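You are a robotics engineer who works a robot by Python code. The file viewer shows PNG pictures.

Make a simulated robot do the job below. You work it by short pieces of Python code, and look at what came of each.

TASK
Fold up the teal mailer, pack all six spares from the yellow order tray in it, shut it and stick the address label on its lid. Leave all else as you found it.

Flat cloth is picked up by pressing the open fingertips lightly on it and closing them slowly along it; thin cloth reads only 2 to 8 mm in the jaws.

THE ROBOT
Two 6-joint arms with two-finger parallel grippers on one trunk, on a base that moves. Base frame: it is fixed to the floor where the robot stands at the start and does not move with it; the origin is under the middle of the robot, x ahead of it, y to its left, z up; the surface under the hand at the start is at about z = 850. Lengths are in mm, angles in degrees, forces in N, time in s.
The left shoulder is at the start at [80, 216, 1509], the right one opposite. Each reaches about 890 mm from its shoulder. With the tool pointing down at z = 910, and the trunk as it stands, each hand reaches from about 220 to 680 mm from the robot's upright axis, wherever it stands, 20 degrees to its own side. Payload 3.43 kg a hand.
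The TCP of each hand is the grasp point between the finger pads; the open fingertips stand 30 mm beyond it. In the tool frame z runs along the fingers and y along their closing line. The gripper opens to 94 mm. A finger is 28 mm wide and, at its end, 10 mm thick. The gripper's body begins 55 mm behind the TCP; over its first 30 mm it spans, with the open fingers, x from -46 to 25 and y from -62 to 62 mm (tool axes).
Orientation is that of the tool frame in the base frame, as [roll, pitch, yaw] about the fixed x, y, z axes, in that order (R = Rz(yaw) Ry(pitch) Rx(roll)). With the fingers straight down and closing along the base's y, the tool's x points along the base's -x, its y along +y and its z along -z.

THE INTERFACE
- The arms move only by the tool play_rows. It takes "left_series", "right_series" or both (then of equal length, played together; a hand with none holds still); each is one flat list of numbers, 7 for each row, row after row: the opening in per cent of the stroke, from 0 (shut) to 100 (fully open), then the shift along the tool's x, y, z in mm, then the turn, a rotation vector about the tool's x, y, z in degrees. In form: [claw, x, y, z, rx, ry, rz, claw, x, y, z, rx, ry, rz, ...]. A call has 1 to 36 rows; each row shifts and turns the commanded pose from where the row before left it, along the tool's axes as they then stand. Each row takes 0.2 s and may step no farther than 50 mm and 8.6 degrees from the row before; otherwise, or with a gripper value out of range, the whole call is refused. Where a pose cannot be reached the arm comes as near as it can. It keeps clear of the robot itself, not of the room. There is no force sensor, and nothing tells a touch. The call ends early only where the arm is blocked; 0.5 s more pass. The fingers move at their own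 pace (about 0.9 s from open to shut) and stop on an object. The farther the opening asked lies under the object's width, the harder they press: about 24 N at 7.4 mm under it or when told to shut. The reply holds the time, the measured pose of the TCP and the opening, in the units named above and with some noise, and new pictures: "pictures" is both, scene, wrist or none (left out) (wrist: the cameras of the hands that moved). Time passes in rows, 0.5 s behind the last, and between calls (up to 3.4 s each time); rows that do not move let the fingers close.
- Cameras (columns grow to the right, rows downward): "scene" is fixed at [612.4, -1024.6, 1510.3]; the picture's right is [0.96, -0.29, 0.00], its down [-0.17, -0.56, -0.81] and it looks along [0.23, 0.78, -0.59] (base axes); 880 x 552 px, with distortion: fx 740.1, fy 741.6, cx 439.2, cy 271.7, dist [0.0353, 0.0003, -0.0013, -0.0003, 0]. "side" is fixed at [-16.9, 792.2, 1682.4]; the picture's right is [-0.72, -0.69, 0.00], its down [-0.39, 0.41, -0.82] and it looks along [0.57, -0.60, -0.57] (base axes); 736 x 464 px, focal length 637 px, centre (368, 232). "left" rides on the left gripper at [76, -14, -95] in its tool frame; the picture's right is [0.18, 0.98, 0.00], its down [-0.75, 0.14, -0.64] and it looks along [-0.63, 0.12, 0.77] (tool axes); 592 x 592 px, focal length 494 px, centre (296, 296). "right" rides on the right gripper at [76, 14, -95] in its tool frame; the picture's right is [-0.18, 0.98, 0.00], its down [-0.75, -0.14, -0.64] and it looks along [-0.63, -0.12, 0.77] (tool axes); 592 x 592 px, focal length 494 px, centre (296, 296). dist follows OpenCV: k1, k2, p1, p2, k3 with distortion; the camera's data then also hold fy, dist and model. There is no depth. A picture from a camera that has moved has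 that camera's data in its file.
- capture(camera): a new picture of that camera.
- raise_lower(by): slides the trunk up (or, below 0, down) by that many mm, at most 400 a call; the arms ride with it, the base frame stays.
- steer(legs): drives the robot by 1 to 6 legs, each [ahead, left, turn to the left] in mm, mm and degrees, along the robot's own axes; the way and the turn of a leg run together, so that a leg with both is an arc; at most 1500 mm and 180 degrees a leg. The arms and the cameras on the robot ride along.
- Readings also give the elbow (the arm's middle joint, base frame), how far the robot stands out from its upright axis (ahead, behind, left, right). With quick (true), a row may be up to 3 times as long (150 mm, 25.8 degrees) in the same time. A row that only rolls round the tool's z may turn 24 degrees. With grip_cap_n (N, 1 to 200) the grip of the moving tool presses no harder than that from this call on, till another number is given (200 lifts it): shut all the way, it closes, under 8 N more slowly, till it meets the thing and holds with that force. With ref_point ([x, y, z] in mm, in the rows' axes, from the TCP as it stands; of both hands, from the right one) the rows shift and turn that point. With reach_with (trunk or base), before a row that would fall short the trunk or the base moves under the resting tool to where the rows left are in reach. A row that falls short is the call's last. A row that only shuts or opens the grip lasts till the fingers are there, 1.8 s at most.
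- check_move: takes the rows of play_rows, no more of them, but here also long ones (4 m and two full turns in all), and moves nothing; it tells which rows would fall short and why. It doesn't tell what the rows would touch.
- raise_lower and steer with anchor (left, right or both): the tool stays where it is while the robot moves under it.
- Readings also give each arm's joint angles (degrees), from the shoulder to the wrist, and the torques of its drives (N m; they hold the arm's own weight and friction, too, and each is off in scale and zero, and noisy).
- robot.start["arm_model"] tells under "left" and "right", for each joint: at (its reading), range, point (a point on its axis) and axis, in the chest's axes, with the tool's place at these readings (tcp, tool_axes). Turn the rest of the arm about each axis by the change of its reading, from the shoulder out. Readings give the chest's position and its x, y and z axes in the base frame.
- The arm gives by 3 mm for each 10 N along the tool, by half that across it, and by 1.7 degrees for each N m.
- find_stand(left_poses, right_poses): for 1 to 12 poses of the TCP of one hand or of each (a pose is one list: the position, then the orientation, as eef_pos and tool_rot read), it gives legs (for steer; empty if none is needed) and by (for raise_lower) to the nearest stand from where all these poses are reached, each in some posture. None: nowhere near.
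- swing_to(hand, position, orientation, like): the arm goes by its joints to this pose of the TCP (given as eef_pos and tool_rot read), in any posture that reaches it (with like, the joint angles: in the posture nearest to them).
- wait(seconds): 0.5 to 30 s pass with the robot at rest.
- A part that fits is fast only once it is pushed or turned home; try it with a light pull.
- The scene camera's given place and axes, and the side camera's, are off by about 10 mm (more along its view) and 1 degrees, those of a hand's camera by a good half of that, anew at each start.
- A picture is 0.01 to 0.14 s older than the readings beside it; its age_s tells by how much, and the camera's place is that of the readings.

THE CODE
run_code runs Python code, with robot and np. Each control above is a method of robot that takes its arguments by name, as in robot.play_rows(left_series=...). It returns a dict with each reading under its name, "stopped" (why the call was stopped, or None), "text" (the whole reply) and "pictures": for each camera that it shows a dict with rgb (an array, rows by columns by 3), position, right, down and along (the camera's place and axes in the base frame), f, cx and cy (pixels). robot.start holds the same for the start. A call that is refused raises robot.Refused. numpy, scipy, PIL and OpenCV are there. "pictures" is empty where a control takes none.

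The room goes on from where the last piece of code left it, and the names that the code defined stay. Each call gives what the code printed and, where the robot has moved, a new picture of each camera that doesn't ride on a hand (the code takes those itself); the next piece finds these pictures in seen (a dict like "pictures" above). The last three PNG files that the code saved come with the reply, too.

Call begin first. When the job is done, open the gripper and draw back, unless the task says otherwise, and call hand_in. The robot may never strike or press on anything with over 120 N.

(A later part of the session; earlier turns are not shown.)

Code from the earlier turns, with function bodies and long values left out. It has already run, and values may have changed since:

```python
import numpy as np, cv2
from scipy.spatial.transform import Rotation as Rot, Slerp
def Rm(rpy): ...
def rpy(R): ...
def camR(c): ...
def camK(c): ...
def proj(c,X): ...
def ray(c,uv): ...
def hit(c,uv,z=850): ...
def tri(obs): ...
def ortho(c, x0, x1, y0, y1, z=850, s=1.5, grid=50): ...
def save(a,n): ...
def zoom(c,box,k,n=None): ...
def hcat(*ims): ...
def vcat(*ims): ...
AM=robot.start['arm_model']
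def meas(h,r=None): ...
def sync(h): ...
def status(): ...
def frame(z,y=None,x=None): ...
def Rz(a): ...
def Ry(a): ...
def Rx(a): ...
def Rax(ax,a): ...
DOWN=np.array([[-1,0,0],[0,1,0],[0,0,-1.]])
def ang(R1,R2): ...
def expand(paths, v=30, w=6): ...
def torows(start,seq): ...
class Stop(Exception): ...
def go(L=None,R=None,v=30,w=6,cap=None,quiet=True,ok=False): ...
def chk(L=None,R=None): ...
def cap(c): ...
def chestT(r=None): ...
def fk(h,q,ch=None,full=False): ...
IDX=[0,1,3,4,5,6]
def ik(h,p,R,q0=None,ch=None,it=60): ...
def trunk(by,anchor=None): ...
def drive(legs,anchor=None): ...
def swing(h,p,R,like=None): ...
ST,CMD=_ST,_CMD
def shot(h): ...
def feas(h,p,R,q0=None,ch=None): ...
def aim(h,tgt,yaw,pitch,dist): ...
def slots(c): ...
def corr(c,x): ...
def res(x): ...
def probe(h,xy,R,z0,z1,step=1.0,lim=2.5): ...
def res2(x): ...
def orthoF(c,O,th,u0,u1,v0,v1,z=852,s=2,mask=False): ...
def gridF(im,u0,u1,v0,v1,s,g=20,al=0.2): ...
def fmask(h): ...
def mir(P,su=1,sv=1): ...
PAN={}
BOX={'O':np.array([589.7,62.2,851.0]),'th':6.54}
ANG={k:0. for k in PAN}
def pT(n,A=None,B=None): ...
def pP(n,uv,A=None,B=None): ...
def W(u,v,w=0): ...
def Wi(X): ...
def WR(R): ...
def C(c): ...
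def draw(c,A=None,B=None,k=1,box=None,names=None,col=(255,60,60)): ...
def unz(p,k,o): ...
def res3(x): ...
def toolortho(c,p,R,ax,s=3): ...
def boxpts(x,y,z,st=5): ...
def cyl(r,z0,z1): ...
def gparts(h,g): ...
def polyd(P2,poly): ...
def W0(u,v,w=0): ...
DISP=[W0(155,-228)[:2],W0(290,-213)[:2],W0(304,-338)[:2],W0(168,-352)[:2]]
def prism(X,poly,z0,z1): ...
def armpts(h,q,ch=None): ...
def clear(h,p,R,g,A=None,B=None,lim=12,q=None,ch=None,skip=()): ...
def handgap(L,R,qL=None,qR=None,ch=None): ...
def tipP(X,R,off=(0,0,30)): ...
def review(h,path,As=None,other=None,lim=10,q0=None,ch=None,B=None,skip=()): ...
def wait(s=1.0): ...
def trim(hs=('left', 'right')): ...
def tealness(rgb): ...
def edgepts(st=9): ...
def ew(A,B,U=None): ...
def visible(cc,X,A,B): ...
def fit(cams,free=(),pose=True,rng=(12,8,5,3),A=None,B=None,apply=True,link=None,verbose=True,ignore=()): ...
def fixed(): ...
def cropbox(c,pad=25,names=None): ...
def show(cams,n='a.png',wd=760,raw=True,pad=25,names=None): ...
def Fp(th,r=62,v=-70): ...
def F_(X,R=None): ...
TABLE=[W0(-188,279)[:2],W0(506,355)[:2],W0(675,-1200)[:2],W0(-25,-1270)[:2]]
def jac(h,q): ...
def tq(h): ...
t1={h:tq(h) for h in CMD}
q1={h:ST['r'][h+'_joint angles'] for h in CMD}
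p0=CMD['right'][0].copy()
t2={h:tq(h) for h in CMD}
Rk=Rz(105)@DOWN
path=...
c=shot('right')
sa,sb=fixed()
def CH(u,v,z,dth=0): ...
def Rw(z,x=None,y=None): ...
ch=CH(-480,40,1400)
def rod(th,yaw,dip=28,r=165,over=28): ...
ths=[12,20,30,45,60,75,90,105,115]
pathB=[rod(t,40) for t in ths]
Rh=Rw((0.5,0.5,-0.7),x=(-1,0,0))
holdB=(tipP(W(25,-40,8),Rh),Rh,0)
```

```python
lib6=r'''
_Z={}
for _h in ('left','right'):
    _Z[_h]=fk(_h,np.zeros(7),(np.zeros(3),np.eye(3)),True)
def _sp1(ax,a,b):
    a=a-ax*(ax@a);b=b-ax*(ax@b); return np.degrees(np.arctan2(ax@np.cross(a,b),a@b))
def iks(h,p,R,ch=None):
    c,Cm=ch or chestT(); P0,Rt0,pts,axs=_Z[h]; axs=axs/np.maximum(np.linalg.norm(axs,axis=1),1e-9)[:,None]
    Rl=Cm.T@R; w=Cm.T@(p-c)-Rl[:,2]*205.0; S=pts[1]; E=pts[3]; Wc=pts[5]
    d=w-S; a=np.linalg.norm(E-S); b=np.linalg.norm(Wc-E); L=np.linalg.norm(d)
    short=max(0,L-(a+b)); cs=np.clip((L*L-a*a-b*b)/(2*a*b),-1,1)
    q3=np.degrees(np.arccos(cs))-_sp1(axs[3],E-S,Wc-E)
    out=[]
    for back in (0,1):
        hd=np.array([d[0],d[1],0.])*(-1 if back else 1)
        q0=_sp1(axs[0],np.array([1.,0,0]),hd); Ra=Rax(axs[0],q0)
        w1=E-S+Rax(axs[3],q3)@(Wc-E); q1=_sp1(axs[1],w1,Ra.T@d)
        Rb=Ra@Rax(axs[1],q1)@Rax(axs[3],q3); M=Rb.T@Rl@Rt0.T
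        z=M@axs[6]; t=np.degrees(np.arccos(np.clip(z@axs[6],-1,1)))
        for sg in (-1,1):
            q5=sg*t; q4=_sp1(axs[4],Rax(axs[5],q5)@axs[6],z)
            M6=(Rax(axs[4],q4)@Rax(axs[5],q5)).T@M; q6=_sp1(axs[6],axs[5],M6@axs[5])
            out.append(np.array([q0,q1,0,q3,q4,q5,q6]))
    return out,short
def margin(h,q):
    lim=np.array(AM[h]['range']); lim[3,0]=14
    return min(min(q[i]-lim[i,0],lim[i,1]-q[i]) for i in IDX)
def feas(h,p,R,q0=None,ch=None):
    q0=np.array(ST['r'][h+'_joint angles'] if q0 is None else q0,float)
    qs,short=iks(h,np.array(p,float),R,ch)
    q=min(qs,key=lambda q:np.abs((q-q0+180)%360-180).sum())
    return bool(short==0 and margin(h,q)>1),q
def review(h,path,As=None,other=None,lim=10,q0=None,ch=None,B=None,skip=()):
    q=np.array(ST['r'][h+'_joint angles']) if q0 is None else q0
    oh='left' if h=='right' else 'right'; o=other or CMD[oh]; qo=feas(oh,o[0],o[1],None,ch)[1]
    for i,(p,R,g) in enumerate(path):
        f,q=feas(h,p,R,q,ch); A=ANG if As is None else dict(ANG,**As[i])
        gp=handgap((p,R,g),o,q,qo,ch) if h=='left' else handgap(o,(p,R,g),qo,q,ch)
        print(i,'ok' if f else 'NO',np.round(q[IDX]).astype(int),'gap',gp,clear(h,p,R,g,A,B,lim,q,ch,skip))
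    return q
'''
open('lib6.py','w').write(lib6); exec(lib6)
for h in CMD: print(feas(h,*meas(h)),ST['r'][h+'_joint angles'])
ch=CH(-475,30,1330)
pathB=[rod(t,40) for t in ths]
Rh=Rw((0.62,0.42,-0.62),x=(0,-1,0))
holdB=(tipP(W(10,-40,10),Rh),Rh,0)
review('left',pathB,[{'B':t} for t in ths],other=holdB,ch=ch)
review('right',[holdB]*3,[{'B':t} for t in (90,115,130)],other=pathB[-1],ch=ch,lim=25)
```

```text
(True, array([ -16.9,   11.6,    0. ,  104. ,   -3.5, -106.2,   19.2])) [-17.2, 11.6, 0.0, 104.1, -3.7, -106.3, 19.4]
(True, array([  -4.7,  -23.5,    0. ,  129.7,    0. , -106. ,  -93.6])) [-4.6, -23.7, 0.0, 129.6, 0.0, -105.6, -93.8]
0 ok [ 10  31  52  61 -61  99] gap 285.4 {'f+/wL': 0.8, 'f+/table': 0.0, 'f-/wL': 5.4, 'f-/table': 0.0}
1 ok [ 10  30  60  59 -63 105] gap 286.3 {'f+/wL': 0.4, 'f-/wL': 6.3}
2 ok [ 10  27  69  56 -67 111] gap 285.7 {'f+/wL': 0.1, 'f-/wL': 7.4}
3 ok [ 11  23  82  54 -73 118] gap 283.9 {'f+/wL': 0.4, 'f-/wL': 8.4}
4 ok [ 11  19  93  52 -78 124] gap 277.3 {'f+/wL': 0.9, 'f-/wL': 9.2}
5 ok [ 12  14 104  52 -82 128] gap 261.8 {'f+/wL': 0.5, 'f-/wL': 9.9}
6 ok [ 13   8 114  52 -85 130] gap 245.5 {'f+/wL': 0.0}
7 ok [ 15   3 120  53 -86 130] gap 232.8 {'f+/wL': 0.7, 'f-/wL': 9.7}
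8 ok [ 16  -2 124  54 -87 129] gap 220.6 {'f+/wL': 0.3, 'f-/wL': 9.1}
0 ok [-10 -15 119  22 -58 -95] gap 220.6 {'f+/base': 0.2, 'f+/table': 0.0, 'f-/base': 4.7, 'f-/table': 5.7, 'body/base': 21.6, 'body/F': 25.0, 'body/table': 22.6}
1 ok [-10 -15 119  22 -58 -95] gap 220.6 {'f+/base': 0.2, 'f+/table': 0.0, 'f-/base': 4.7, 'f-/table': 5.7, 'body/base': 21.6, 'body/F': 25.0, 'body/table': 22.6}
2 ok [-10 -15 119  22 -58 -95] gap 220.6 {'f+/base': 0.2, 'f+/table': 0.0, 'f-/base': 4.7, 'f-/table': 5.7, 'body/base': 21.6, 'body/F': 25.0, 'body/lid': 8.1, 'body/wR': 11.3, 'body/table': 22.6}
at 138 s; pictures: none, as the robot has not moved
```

```python
def parkpose(h,z=1080,fw=400,lat=300,pitch=55):
    c,Cm=chestT(); hd=np.degrees(np.arctan2(Cm[1,0],Cm[0,0])); s_=1 if h=='left' else -1
    return (np.r_[c[:2],0]+Rz(hd)@np.array([fw,s_*lat,z]),Rz(hd)@Ry(-pitch)@DOWN,CMD[h][2])
def stand(xy,hd,z=None,settle=True):
    if z is not None and z>ST['r']['chest position'][2]+5: trunk(z-ST['r']['chest position'][2])
    x,y,h0=ST['r']['robot x, y, heading']; d=np.array(xy[:2])-[x,y]; dh=hd-h0
    l=Rz(-(h0+dh/2))[:2,:2]@d
    if np.linalg.norm(d)>4 or abs(dh)>0.6: drive([[float(l[0]),float(l[1]),float(dh)]])
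    if z is not None and z<ST['r']['chest position'][2]-5: trunk(z-ST['r']['chest position'][2])
    wait(2); sync('left'); sync('right')
    if settle: trim()
    print('stand',ST['r']['robot x, y, heading'],ST['r']['chest position'])
pl=parkpose('left',1130,470,300); pr=parkpose('right',1130,470,260)
review('left',[pl]); review('right',[(np.array([360,-80,960.]),Rz(10)@Ry(-20)@DOWN,0),pr])
go(L=[pl],R=[(np.array([360,-80,960.]),Rz(10)@Ry(-20)@DOWN,0),pr[:2]+(0,)],w=8)
stand(W(-475,30),BOX['th'],1330); status()
```

```text
0 ok [ 21 -10 141  17 -78 -16] gap 334.2 {}
0 ok [  4 -31 137   2 -86  -6] gap 247.5 {}
1 ok [ 11 -12 143   9 -77  -9] gap 242.9 {}
trim left [0.  1.5 0. ] [ 0.  -0.   0.1] sd [0.9 0.3 0.5]
trim right [-2.2  2.  -0.9] [0. 0. 0.] sd [0.6 0.7 0.5]
stand [117.9, 16.9, 11.3] [118.3, 15.5, 1329.7]
left p [ 518.8  402.7 1031.2] rpy [-179.5   55.  -168.5] w 93.7 err [-1.5  0.   0.4] [-0.  -0.1 -0.1] q [ 21. -10.   0. 141.  18. -79. -16.]
right p [ 630.8 -147.3 1029.4] rpy [ 179.8   55.  -168.7] w 0.0 err [-0.3  0.1 -0.4] [0. 0. 0.] q [ 12. -12.   0. 143.  10. -77.  -9.]
t 152.4 chest [118.3, 15.5, 1329.7] base [117.9, 16.9, 11.3]
at 152 s; pictures: scene, side
```

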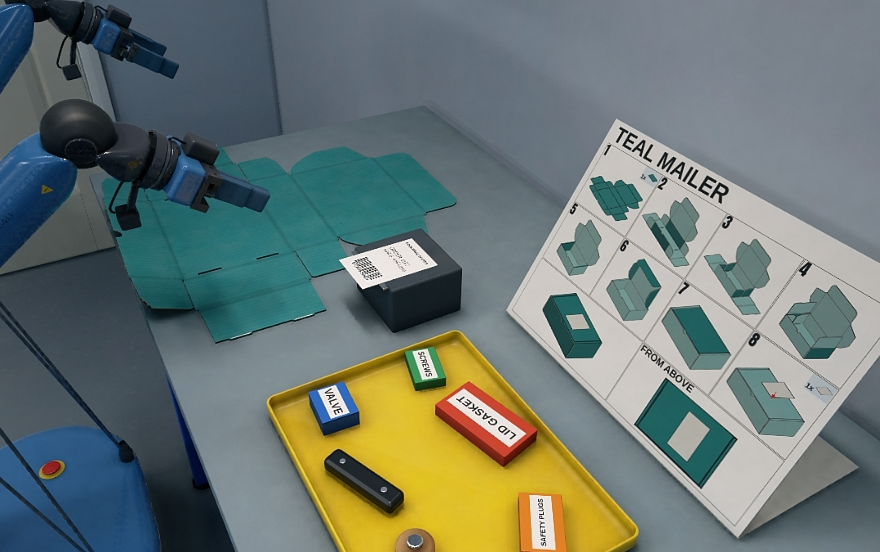

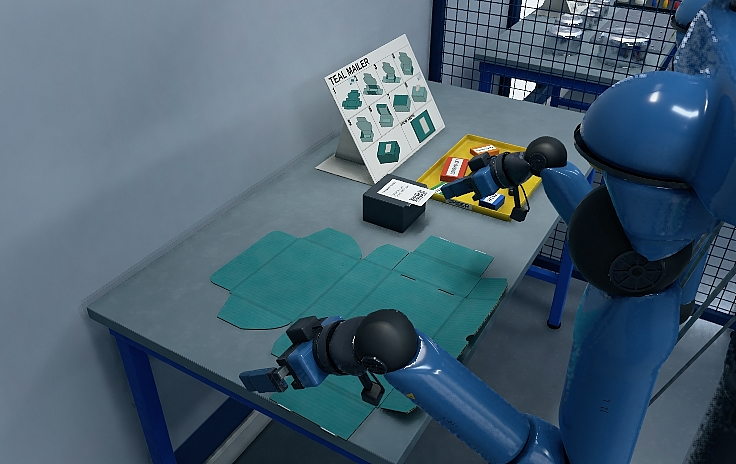

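```python
Rp=WR(Ry(-28)@DOWN)
def prs(w,u=-140,v=-30): return (tipP(W(u,v,w),Rp,(14,0,30)),Rp,0)
path=[prs(110,-100,-80),prs(35),prs(3)]
review('right',path)
go(R=path[:2]); go(R=[prs(22)],v=6); go(R=[prs(3)],v=3,quiet=False)
sa,sb=fixed(); show([sa,sb])
```

```text
0 NO [ -29   -9  147  -14 -112   21] gap 280.2 {}
1 ok [-46 -18 137 -20 -99  39] gap 215.1 {}
2 ok [-46 -20 133 -20 -93  41] gap 216.5 {'f+/F': 0.1, 'f+/table': 3.0, 'f-/F': 0.1, 'f-/table': 3.0}
STOPPED: None ['right hand out of reach, approached as far as the arm can: row 3 (row 3: joint 3 at its end (1 is at the shoulder); short by 16.0 mm and 2.0 degrees)']
left p [ 519.2  402.7 1031.1] rpy [-179.5   55.  -168.5] w 93.7 err [-1.1  0.   0.3] [-0.  -0.1 -0.1] q [ 21. -10.   0. 141.  18. -79. -16.]
right p [ 587.7 -104.5 1017.7] rpy [-179.9   45.5 -168.8] w 0.0 err [ 135.2 -125.4   99.6] [  3.3 -17.2   0.3] q [ -2. -13.   0. 147.  -1. -88.   1.]
t 153.4 chest [118.9, 15.6, 1329.7] base [117.9, 16.9, 11.3]
Traceback (most recent call last):
  File "code29", line 6, in <module>
    go(R=path[:2]); go(R=[prs(22)],v=6); go(R=[prs(3)],v=3,quiet=False)
    ~~^^^^^^^^^^^^
Stop: None
at 153 s; pictures: scene, side
```

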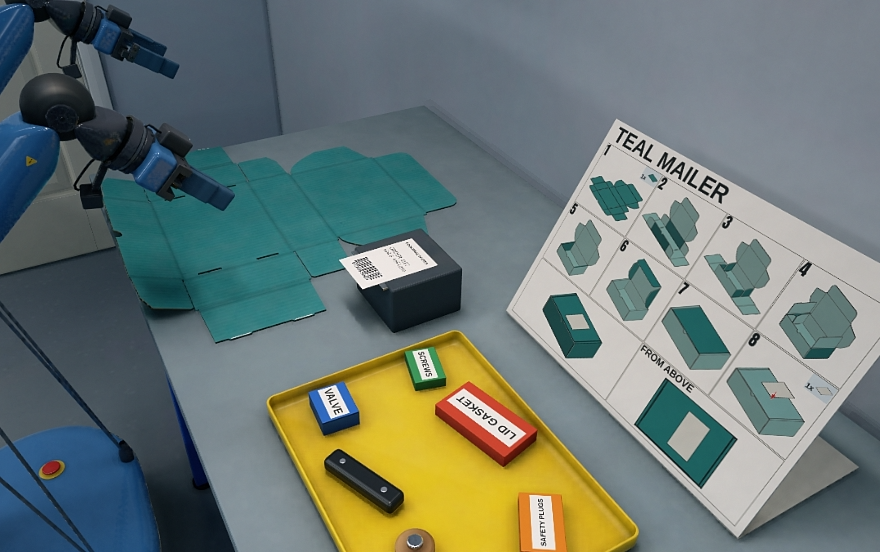

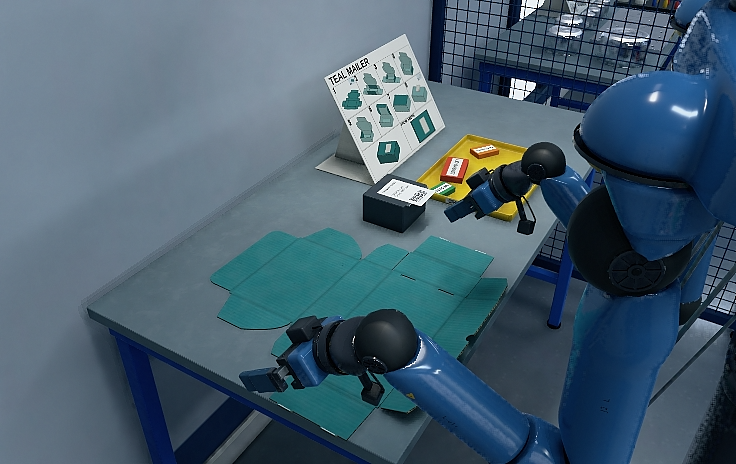

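```python
lib7=r'''
_go0=globals().get('_go0') or go
def go(L=None,R=None,v=30,w=6,**kw):
    paths={}
    if L is not None: paths['left']=L if isinstance(L,list) else [L]
    if R is not None: paths['right']=R if isinstance(R,list) else [R]
    out=expand(paths,v,w)
    for h in out:
        q=np.array(ST['r'][h+'_joint angles'],float)
        for i,(p,Rr,g) in enumerate(out[h]):
            f,q2=feas(h,p,Rr,q)
            if margin(h,q2)<0.3: raise Stop('precheck %s row %d/%d q=%s'%(h,i,len(out[h]),np.round(q2)))
            q=q2
    return _go0(L,R,v,w,**kw)
def seg(a,b,v=20,w=7):
    n=max(1,int(np.ceil(np.linalg.norm(b[0]-a[0])/v)),int(np.ceil(ang(a[1],b[1])/w))); rv=Rot.from_matrix(a[1].T@b[1]).as_rotvec()
    return [(a[0]+(b[0]-a[0])*k/n,a[1]@Rot.from_rotvec(rv*k/n).as_matrix(),b[2]) for k in range(1,n+1)]
def plan(h,goal,lim=8,tries=400,gap=25,seed=0,start=None,extra=None):
    start=start or CMD[h]; goal=(np.array(goal[0],float),goal[1],goal[2] if len(goal)>2 else start[2])
    oh='left' if h=='right' else 'right'; o=CMD[oh]; qo=np.array(ST['r'][oh+'_joint angles'])
    qs=feas(h,start[0],start[1])[1]; rs=np.random.RandomState(seed)
    def mind(P,q): return min(list(clear(h,*P,lim=lim,q=q).values())+[lim])
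    def test(wps):
        P=[]; a=start
        for b in wps: P+=seg(a,b); a=b
        q=qs; Q=[]
        for x in P:
            f,q2=feas(h,x[0],x[1],q)
            if margin(h,q2)<1.0 or abs(q2-q).max()>28: return 'reach %s'%np.round(q2)
            q=q2;Q.append(q)
        for i in sorted(range(len(P)),key=lambda i:(i%3,abs(i-len(P)/2))):
            x=P[i]; near=min(np.linalg.norm(x[0]-start[0]),np.linalg.norm(x[0]-goal[0]))
            need=lim if near>45 else min(lim,3)
            cl=clear(h,*x,lim=need,q=Q[i])
            if cl: return 'hit %s'%cl
            if extra and not extra(x): return 'extra'
            g=handgap(x,o,Q[i],qo) if h=='left' else handgap(o,x,qo,Q[i])
            if g<gap: return 'gap %s'%g
        return None
    why=test([goal])
    if why is None: return [goal]
    for t in range(tries):
        nv=1 if t<tries/3 and t%2==0 else 2; sg=30+120*min(1,t/120.); wps=[]
        for s_ in ([rs.uniform(.25,.75)] if nv==1 else [rs.uniform(0,.35),rs.uniform(.65,1)]):
            rv=Rot.from_matrix(start[1].T@goal[1]).as_rotvec()
            if t%5==4 and np.linalg.norm(rv)>1.7: rv=rv*(1-2*np.pi/np.linalg.norm(rv))
            p=start[0]*(1-s_)+goal[0]*s_+rs.randn(3)*sg*[.6,.6,.5]+[0,0,sg*.5]
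            wps.append((p,start[1]@Rot.from_rotvec(rv*s_+rs.randn(3)*sg/600).as_matrix(),goal[2]))
        if test(wps+[goal]) is None: return wps+[goal]
    raise Stop('no plan: '+why)
def mv(h,path,**kw): return go(**{('L' if h=='left' else 'R'):path},**kw)
def tr(h,goal,v=30,w=7.5,**kw):
    p=plan(h,goal,**kw); return mv(h,p,v=v,w=w)
'''
open('lib7.py','w').write(lib7); exec(lib7)
trim(('right',))
tr('right',prs(40)); go(R=[prs(22)],v=6); go(R=[prs(3)],v=3,quiet=False)
sa,sb=fixed(); show([sa,sb])
```

```text
Traceback (most recent call last):
  File "code30", line 57, in <module>
    trim(('right',))
    ~~~~^^^^^^^^^^^^
  File "code17", line 8, in trim
    go(**{('L' if h=='left' else 'R'):[(base[h][0]+d,None),(None,None)] for h in hs})
    ~~^^^^^^^^^^^^^^^^^^^^^^^^^^^^^^^^^^^^^^^^^^^^^^^^^^^^^^^^^^^^^^^^^^^^^^^^^^^^^^^
Stop: precheck right row 0/2 q=[ -2. -12.   0. 147.  -1. -90.   1.]
at 153 s; pictures: none, as the robot has not moved
```

```python
_go0(R=[(CMD['right'][0]+[15,0,-40],None)]); trim(('right',))
tr('right',prs(40)); go(R=[prs(22)],v=6); go(R=[prs(3)],v=3,quiet=False)
sa,sb=fixed(); show([sa,sb])
```

```text
trim right [-0.5  1.4 -0.2] [0.1 0.1 0.1] sd [0.4 0.4 0.6]
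left p [ 518.8  402.7 1031.2] rpy [-179.5   55.  -168.4] w 93.7 err [-1.5  0.   0.4] [-0.  -0.1  0. ] q [ 21. -10.   0. 141.  18. -79. -16.]
right p [452.8  20.2 885.6] rpy [-179.9   28.3 -169. ] w 0.0 err [ 0.3 -0.7 -0.5] [-0.  -0.3  0.1] q [-46. -20.   0. 133. -20. -92.  42.]
t 161.7 chest [118.3, 15.6, 1329.7] base [117.9, 16.9, 11.3]
at 162 s; pictures: scene, side, a.png
```

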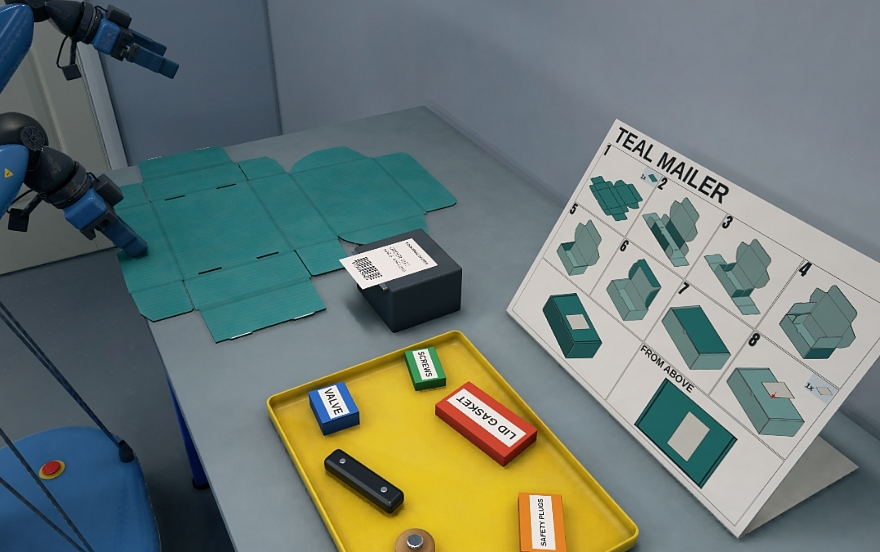

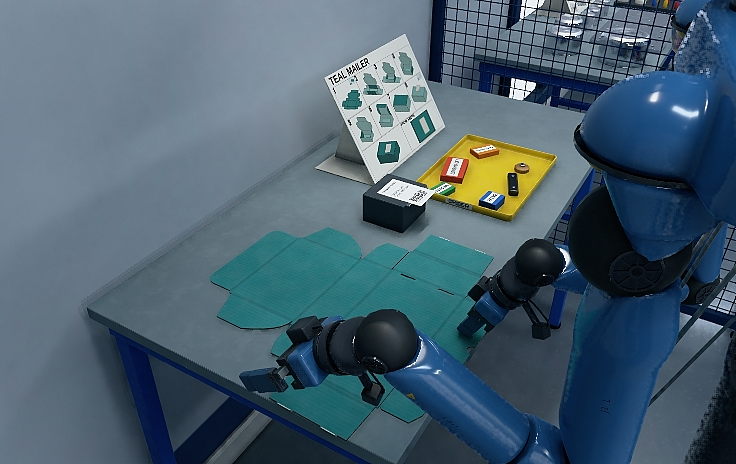

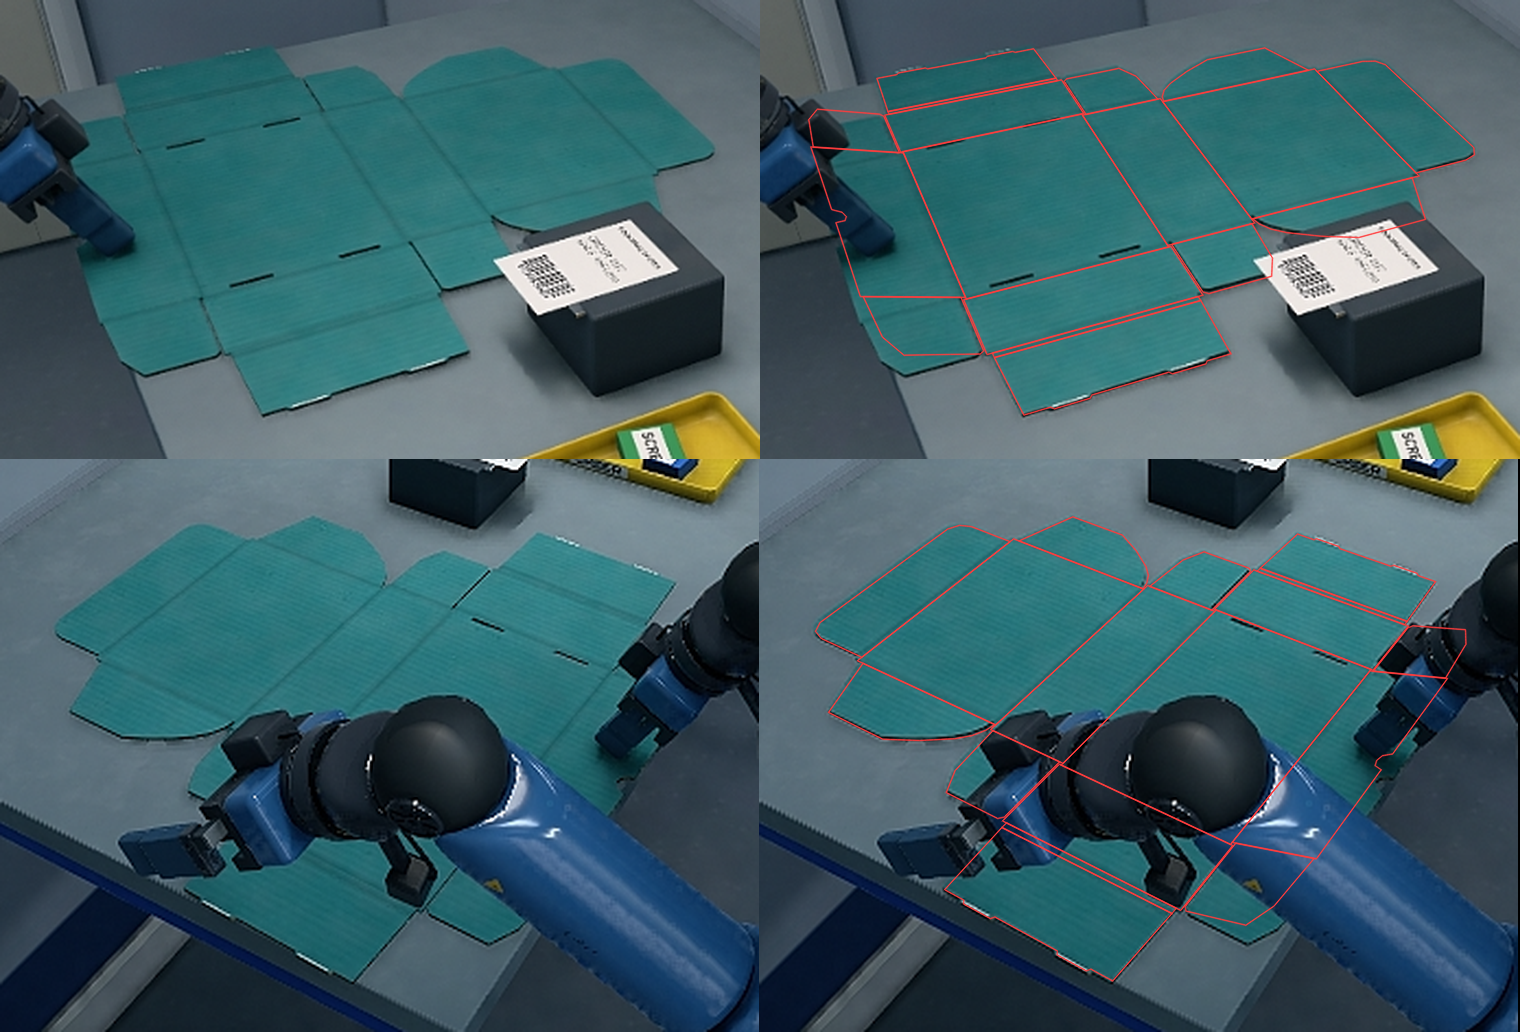

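```python
ta=tq('right')
go(R=[prs(12)],v=4); tb=tq('right'); go(R=[prs(45)],v=6); print(ta,tb,tq('right'))
ANG['F']=12
sa,sb=fixed(); fit([sa,sb],['F']); wait(10); sa,sb=fixed(); fit([sa,sb],['F']); show([sa,sb])
```

```text
[-0.3  0.9  5.8 -0.1  0.4 -0.1] [ 0.5  2.8  6.6 -0.3  0.4 -0.1] [-0.5  2.8  6.7 -0.4  0.4 -0.1]
fit O [586.8  77.5] th 10.70 {'F': (np.float64(7.3), np.float64(0.7))} n [596, 545] med 0.36
fit O [586.8  77.4] th 10.70 {'F': (np.float64(7.3), np.float64(0.7))} n [603, 544] med 0.35
at 174 s; pictures: scene, side, a.png
```

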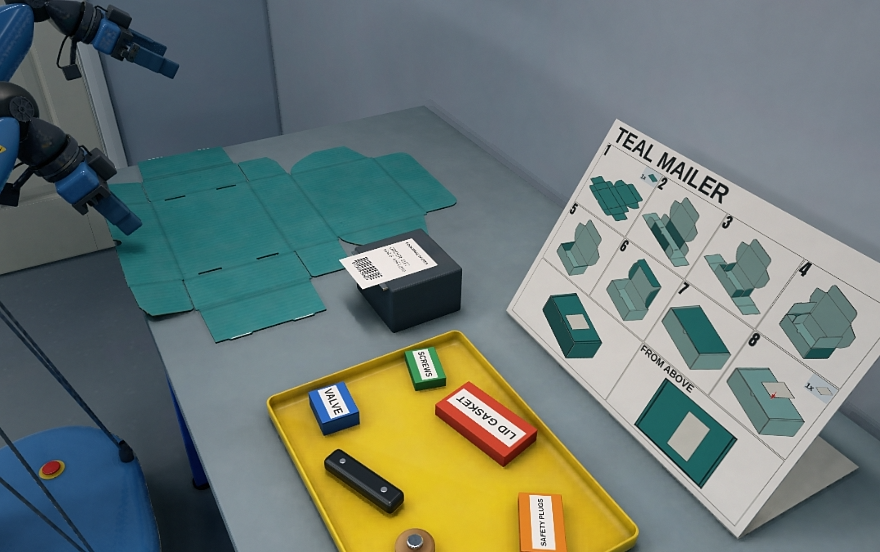

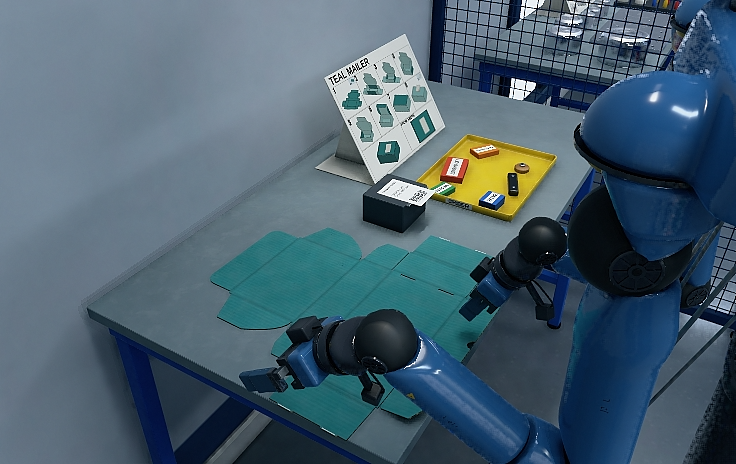

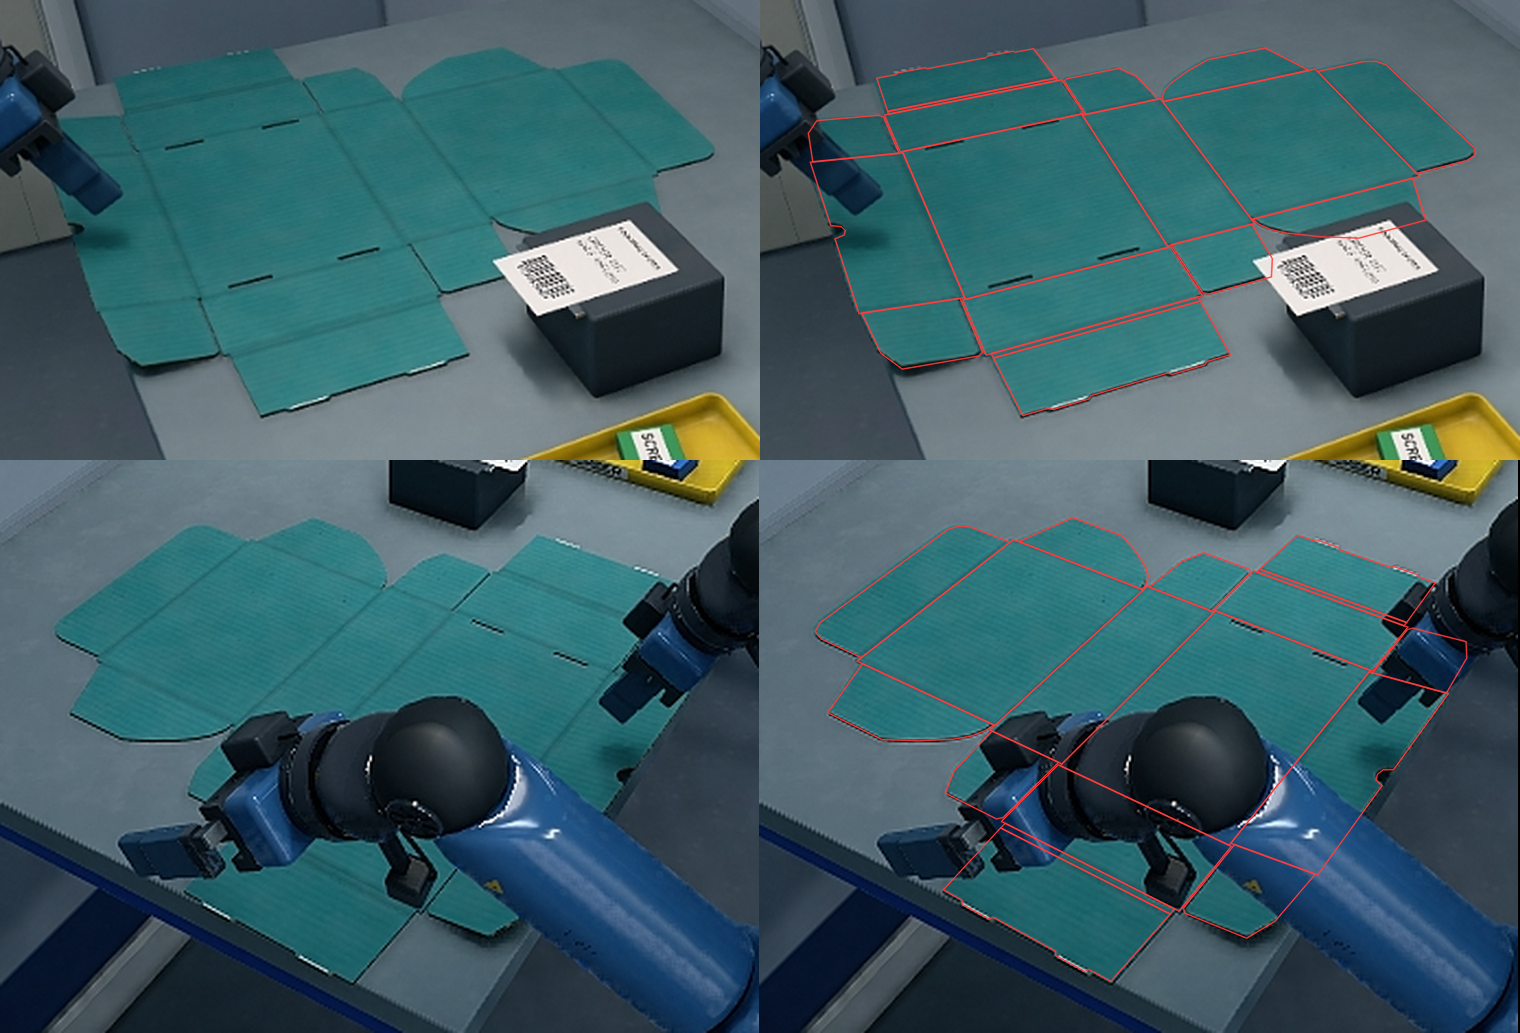

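```python
print([Wi(np.r_[t,850]) for t in TABLE],[Wi(np.r_[t,850]) for t in DISP])
T0,T3=Wi(np.r_[TABLE[0],850]),Wi(np.r_[TABLE[3],850])
def tedge(v):
    T0,T3=Wi(np.r_[TABLE[0],850]),Wi(np.r_[TABLE[3],850]); return T0[0]+(v-T0[1])*(T3[0]-T0[0])/(T3[1]-T0[1])
print([(v,round(tedge(v),1)) for v in (200,100,0,-100,-200)])
save(gridF(orthoF(C(sa),BOX['O'],BOX['th'],-220,-60,-420,340,850,2),-220,-60,-420,340,2,20),'a.png')
```

```text
[array([-167.2,  276.4,    0. ]), array([530.5, 301.9,   0. ]), array([  586.3, -1261.2,     0. ]), array([ -117. , -1280.3,     0. ])] [array([ 138.1, -254.1,    0. ]), array([ 273.9, -248.9,    0. ]), array([ 278.8, -374.6,    0. ]), array([ 142.1, -378.7,    0. ])]
[(200, np.float64(-164.7)), (100, np.float64(-161.5)), (0, np.float64(-158.3)), (-100, np.float64(-155.1)), (-200, np.float64(-151.8))]
at 174 s; pictures: a.png
```

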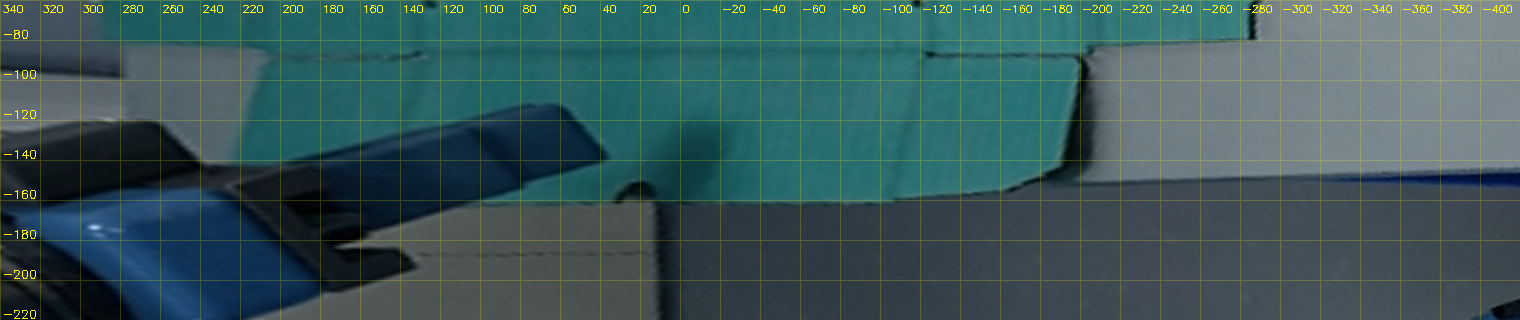

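```python
go(R=[prs(70,-120,-60)])
stand(W(-570,20),BOX['th'],1410)
def pinchF(X,g,sx,pitch=60,off=True):
    R=Rw((np.sin(np.radians(pitch)),0,-np.cos(np.radians(pitch))),x=(0,sx,0))
    lo=-np.sign(R[2,1])
    return (tipP(X,R,(0,lo*g*0.47 if off else 0,30)),R,g)
vv=-95
def arcF(t,r): return W(-83-r*np.cos(np.radians(t)),vv,0.3+r*np.sin(np.radians(t)))
hold=(W(-35,20,27),WR(DOWN),100)
for sx in (1,-1):
    pp=[pinchF(W(-185,vv,3),22,sx),pinchF(W(-154,vv,4),22,sx),pinchF(arcF(15,68),22,sx),pinchF(arcF(30,66),22,sx),pinchF(arcF(30,40),22,sx),pinchF(arcF(30,40),0,sx)]
    review('right',pp,[{},{},{'F':15},{'F':30},{'F':30},{'F':30}],other=hold)
    review('right',[(pp[-1][0]+WR(np.array([-20,140,0])),pp[-1][1],0)],[{'F':30}],other=parkpose('left'))
review('left',[hold])
```

```text
trim left [ 0.4 -0.8  1.4] [0. 0. 0.] sd [0.1 0.2 0.6]
trim right [ 1.3 -0.8 -0.2] [ 0. -0.  0.] sd [0.3 0.7 0.6]
stand [22.4, -8.4, 10.2] [25.2, -6.7, 1410.3]
0 ok [-44 -32 109 -59 -44 165] gap 115.0 {}
1 ok [-36 -28 108 -54 -39 157] gap 90.3 {'f-/F': 3.0, 'f-/table': 0.8}
2 ok [-35 -28 110 -51 -40 153] gap 83.5 {'f-/F': 0.1, 'f-/table': 9.2}
3 ok [-34 -27 113 -47 -41 148] gap 76.5 {'f-/F': 0.6}
4 ok [-30 -24 108 -45 -37 145] gap 64.2 {'f-/F': 0.6}
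5 ok [-31 -24 107 -48 -37 148] gap 68.2 {'f+/F': 0.6, 'f-/F': 0.6}
0 ok [-59 -11  97 -58 -61 167] gap 165.2 {'f+/F': 0.6}
0 ok [-44 -32 109 -59 -44 -15] gap 112.4 {}
1 ok [-36 -28 108 -54 -39 -23] gap 87.7 {'f+/F': 3.0, 'f+/table': 0.8}
2 ok [-35 -28 110 -51 -40 -27] gap 81.2 {'f+/F': 0.1, 'f+/table': 9.2}
3 ok [-34 -27 113 -47 -41 -32] gap 73.4 {'f+/F': 0.6}
4 ok [-30 -24 108 -45 -37 -35] gap 58.3 {'f+/F': 0.6}
5 ok [-31 -24 107 -48 -37 -32] gap 65.7 {'f+/F': 0.6, 'f-/F': 0.6}
0 ok [-59 -11  97 -58 -61 -13] gap 183.5 {'f-/F': 0.6}
0 ok [-25  24  70   0 -94  26] gap 77.1 {'f+/base': 1.0, 'f+/table': 0.0, 'f-/base': 1.0, 'f-/table': 0.0}
at 185 s; pictures: scene, side
```

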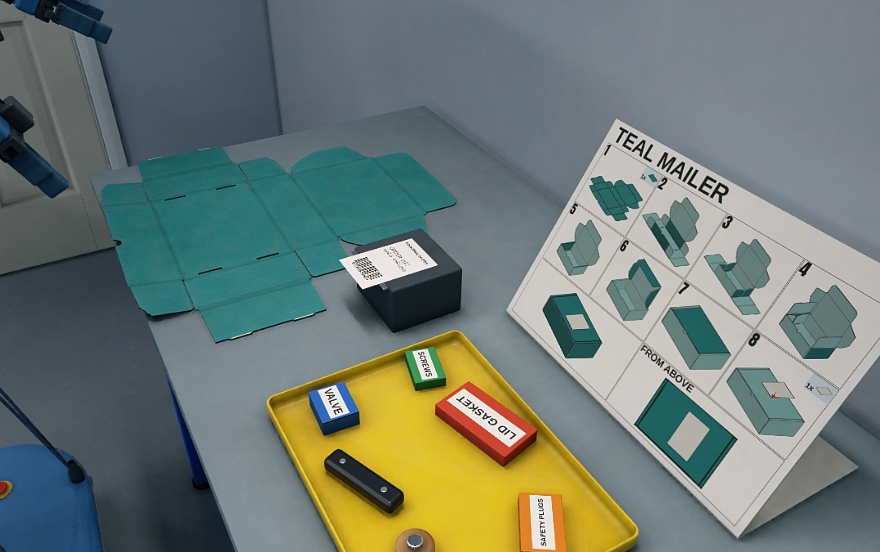

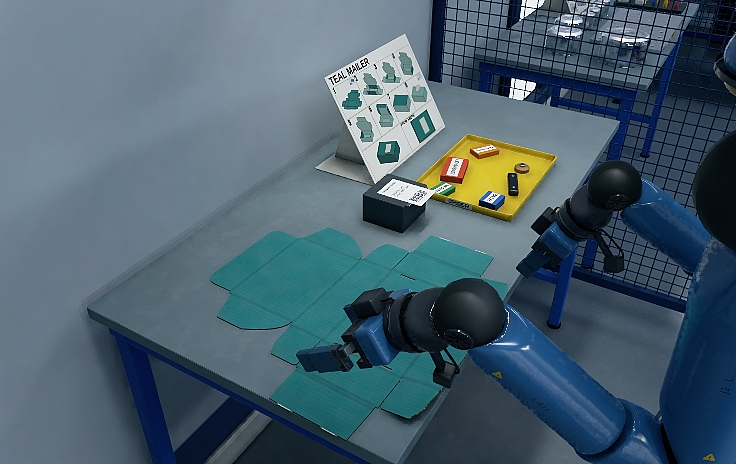

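```python
def press(h,p,R,g,depth=5,v=4):
    # p: TCP pose at first touch
    tr(h,(p+[0,0,25],R,g)); mv(h,[(p+[0,0,4],R,g)],v=10); mv(h,[(p-[0,0,depth],R,g)],v=v)
    print('hold',h,meas(h)[0]-CMD[h][0])
def lift(h,d=25,v=8): mv(h,[(CMD[h][0]+[0,0,d],None)],v=v)
press('left',W(-35,10,32.3),WR(DOWN),100,5)
sx=-1
tr('right',pinchF(W(-185,vv,3),22,sx))
go(R=[pinchF(W(-165,vv,3.5),22,sx)],v=6); go(R=[pinchF(W(-155,vv,3.5),22,sx)],v=3,quiet=False)
c=shot('right'); sa,sb=fixed()
save(hcat(draw(c,k=1.3),zoom(sa,(60,200,220,340),5)),'a.png')
```

```text
hold left [0.7 0.9 5.9]
left p [551.2  81.6 883.2] rpy [-179.9    0.3 -169. ] w 93.7 err [0.7 0.9 5.9] [-0.  -0.3  0.3] q [-26.  25.   0.  69.   0. -94.  27.]
right p [431.9 -48.8 877.4] rpy [-119.8   -0.2  -79.3] w 21.0 err [ 0.3 -0.2 -0.1] [-0.2 -0.2  0. ] q [-36. -28.   0. 107. -55. -39. -22.]
t 195.4 chest [21.5, -8.6, 1410.3] base [22.3, -8.4, 10.2]
at 195 s; pictures: scene, side, a.png
```

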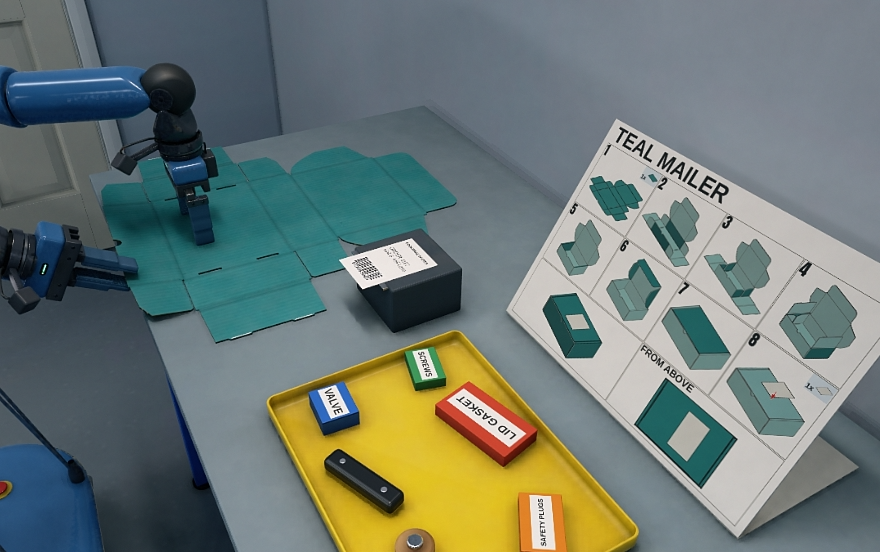

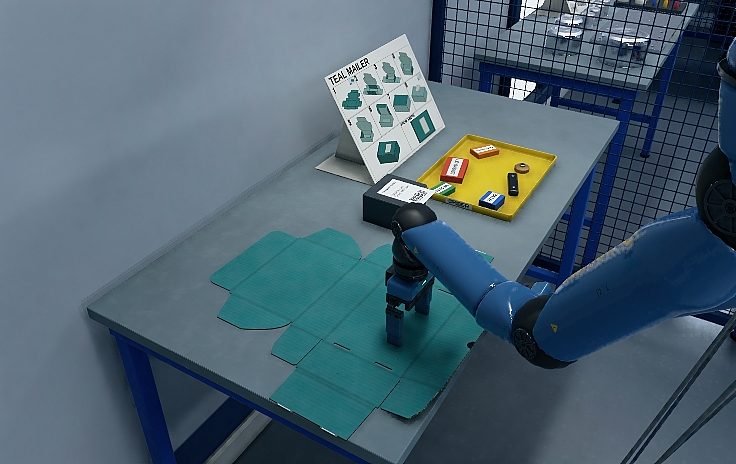

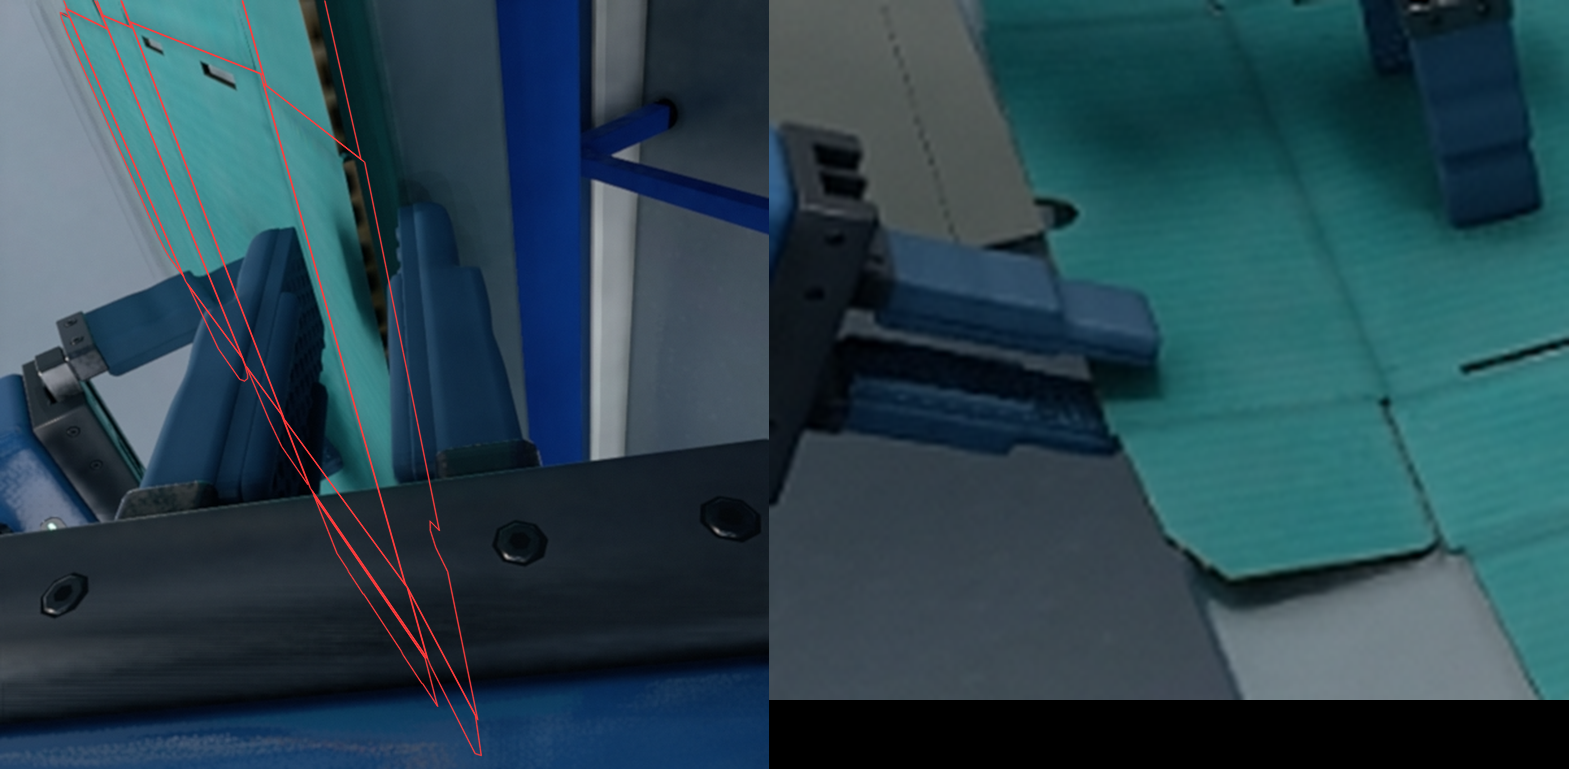

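```python
go(R=[pinchF(W(-153,vv,7),22,sx),pinchF(arcF(12,68),22,sx),pinchF(arcF(20,66),22,sx),pinchF(arcF(30,64),22,sx)],v=4)
c1=shot('right')
go(R=[pinchF(arcF(30,40),22,sx)],v=5)
p=pinchF(arcF(30,40),0,sx); p=(p[0]+WR(np.array([0.75,0,1.3])),p[1],0)
go(R=[(p[0],p[1],22)],v=4); go(R=[p]); go(R=[p,p],quiet=False)
ANG['F']=30
c=shot('right'); sa,sb=fixed(); fit([sa,sb],['F'])
save(hcat(c1['rgb'],c['rgb'],zoom(sa,(60,200,220,340),3.5)),'a.png')
```

```text
left p [553.6  83.  882.7] rpy [ 179.9    0.6 -169. ] w 93.7 err [3.1 2.3 5.4] [ 0.2 -0.6  0.3] q [-26.  25.   0.  69.  -0. -94.  27.]
right p [463.5 -44.2 889.1] rpy [-119.2   -0.6  -78.8] w 3.2 err [-0.5 -1.7  2.5] [-0.4 -0.9  0.5] q [-31. -24.   0. 107. -49. -36. -32.]
t 201.7 chest [23.1, -9.5, 1410.2] base [22.3, -8.4, 10.2]
fit O [593.5  82.6] th 13.62 {'F': (np.float64(25.0), np.float64(0.5))} n [583, 602] med 0.36
at 202 s; pictures: scene, side, a.png
```

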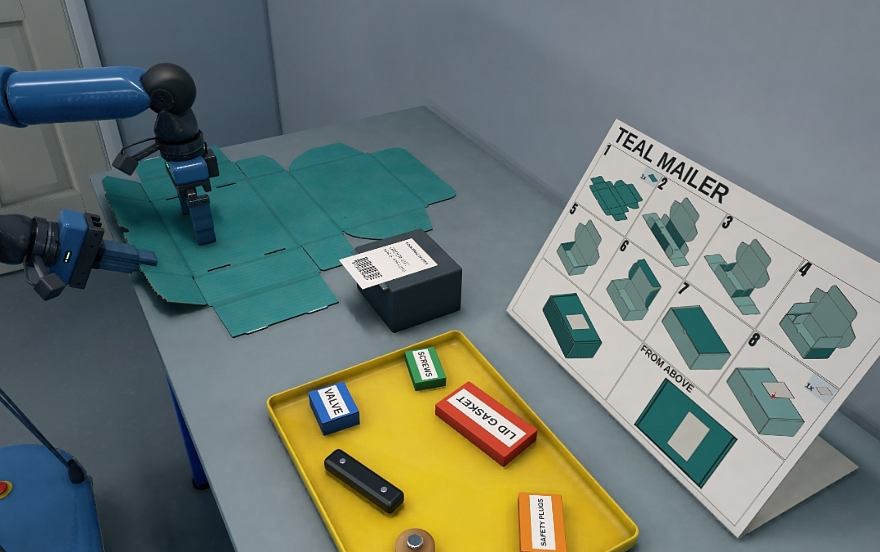

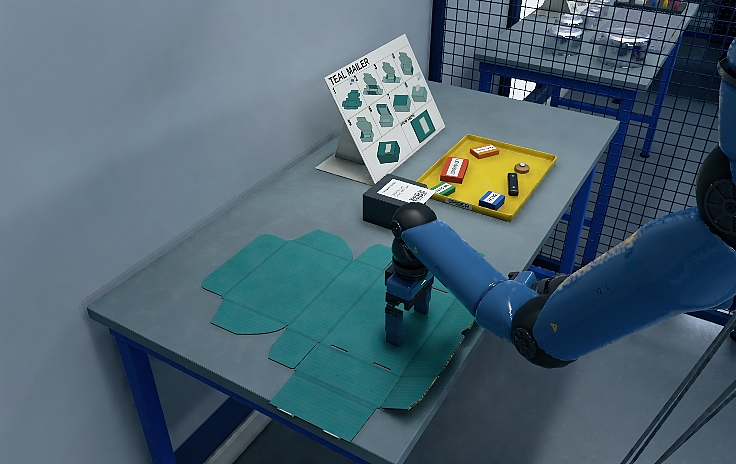

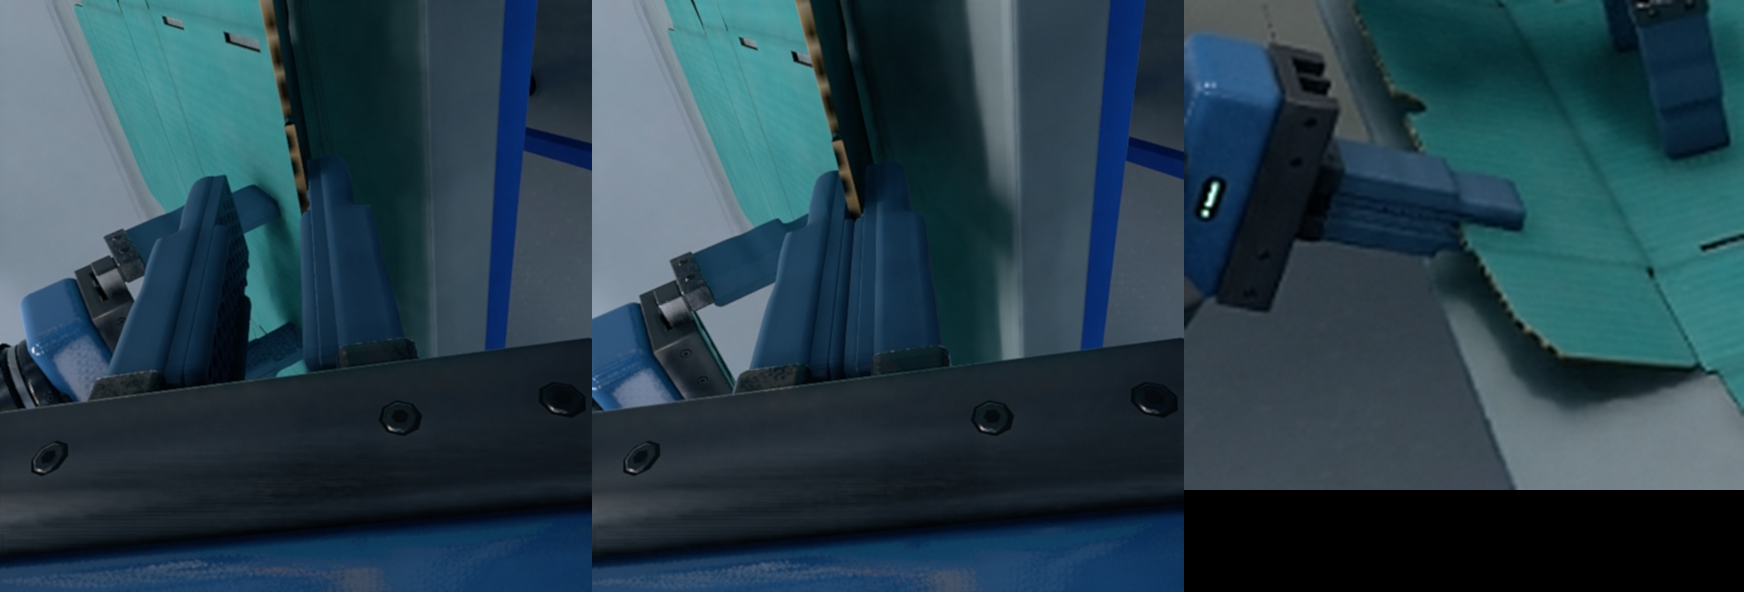

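```python
lift('left',30); tr('left',parkpose('left',1080,450,400,40))
TC=np.array(TABLE[0]); e1=(TABLE[1]-TABLE[0])/np.linalg.norm(TABLE[1]-TABLE[0]); THT=np.degrees(np.arctan2(e1[1],e1[0])); print(THT)
def TW(a,b): return TC+Rz(THT)[:2,:2]@np.array([a,-b])   # a: from front edge, b: from left edge
def carry(h,O2,th2,dz=0):
    p,R,g=CMD[h]; D=Rz(th2-BOX['th']); O=np.r_[BOX['O'][:2],0]
    return (D@(p-O)+np.r_[O2,dz],D@R,g)
tgt=TW(140,152); goal=carry('right',tgt,THT,3)
review('right',[goal],skip=list(PAN))
go(R=[(CMD['right'][0]+[0,0,3],None)],v=3); go(R=[goal],v=10); go(R=[(goal[0]-[0,0,2],None)],v=3,quiet=False)
BOX['O']=np.r_[tgt,851.5];BOX['th']=THT
sa,sb=fixed(); fit([sa,sb],['F'],rng=(20,12,8,5,3)); show([sa,sb])
```

```text
12.789562622645015
0 ok [-59 -13  99 -58 -62 -13] gap 164.5 {}
left p [ 392.   467.9 1078.8] rpy [ 179.8   40.  -169.6] w 93.7 err [-1.7  1.4 -1.2] [0.2 0.  0. ] q [ 38.   1.   0. 132.  23. -98. -27.]
right p [408.4  77.5 888.6] rpy [-118.7   -0.5  -80.6] w 2.8 err [-1.6  0.   1. ] [-0.3 -1.4 -0.5] q [-60. -13.   0.  98. -60. -63. -11.]
t 211.5 chest [23.1, -8.1, 1411.0] base [22.3, -8.4, 10.2]
fit O [544.9 197.7] th 11.20 {'F': (np.float64(24.3), np.float64(0.5))} n [606, 573] med 0.35
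at 211 s; pictures: scene, side, a.png
```

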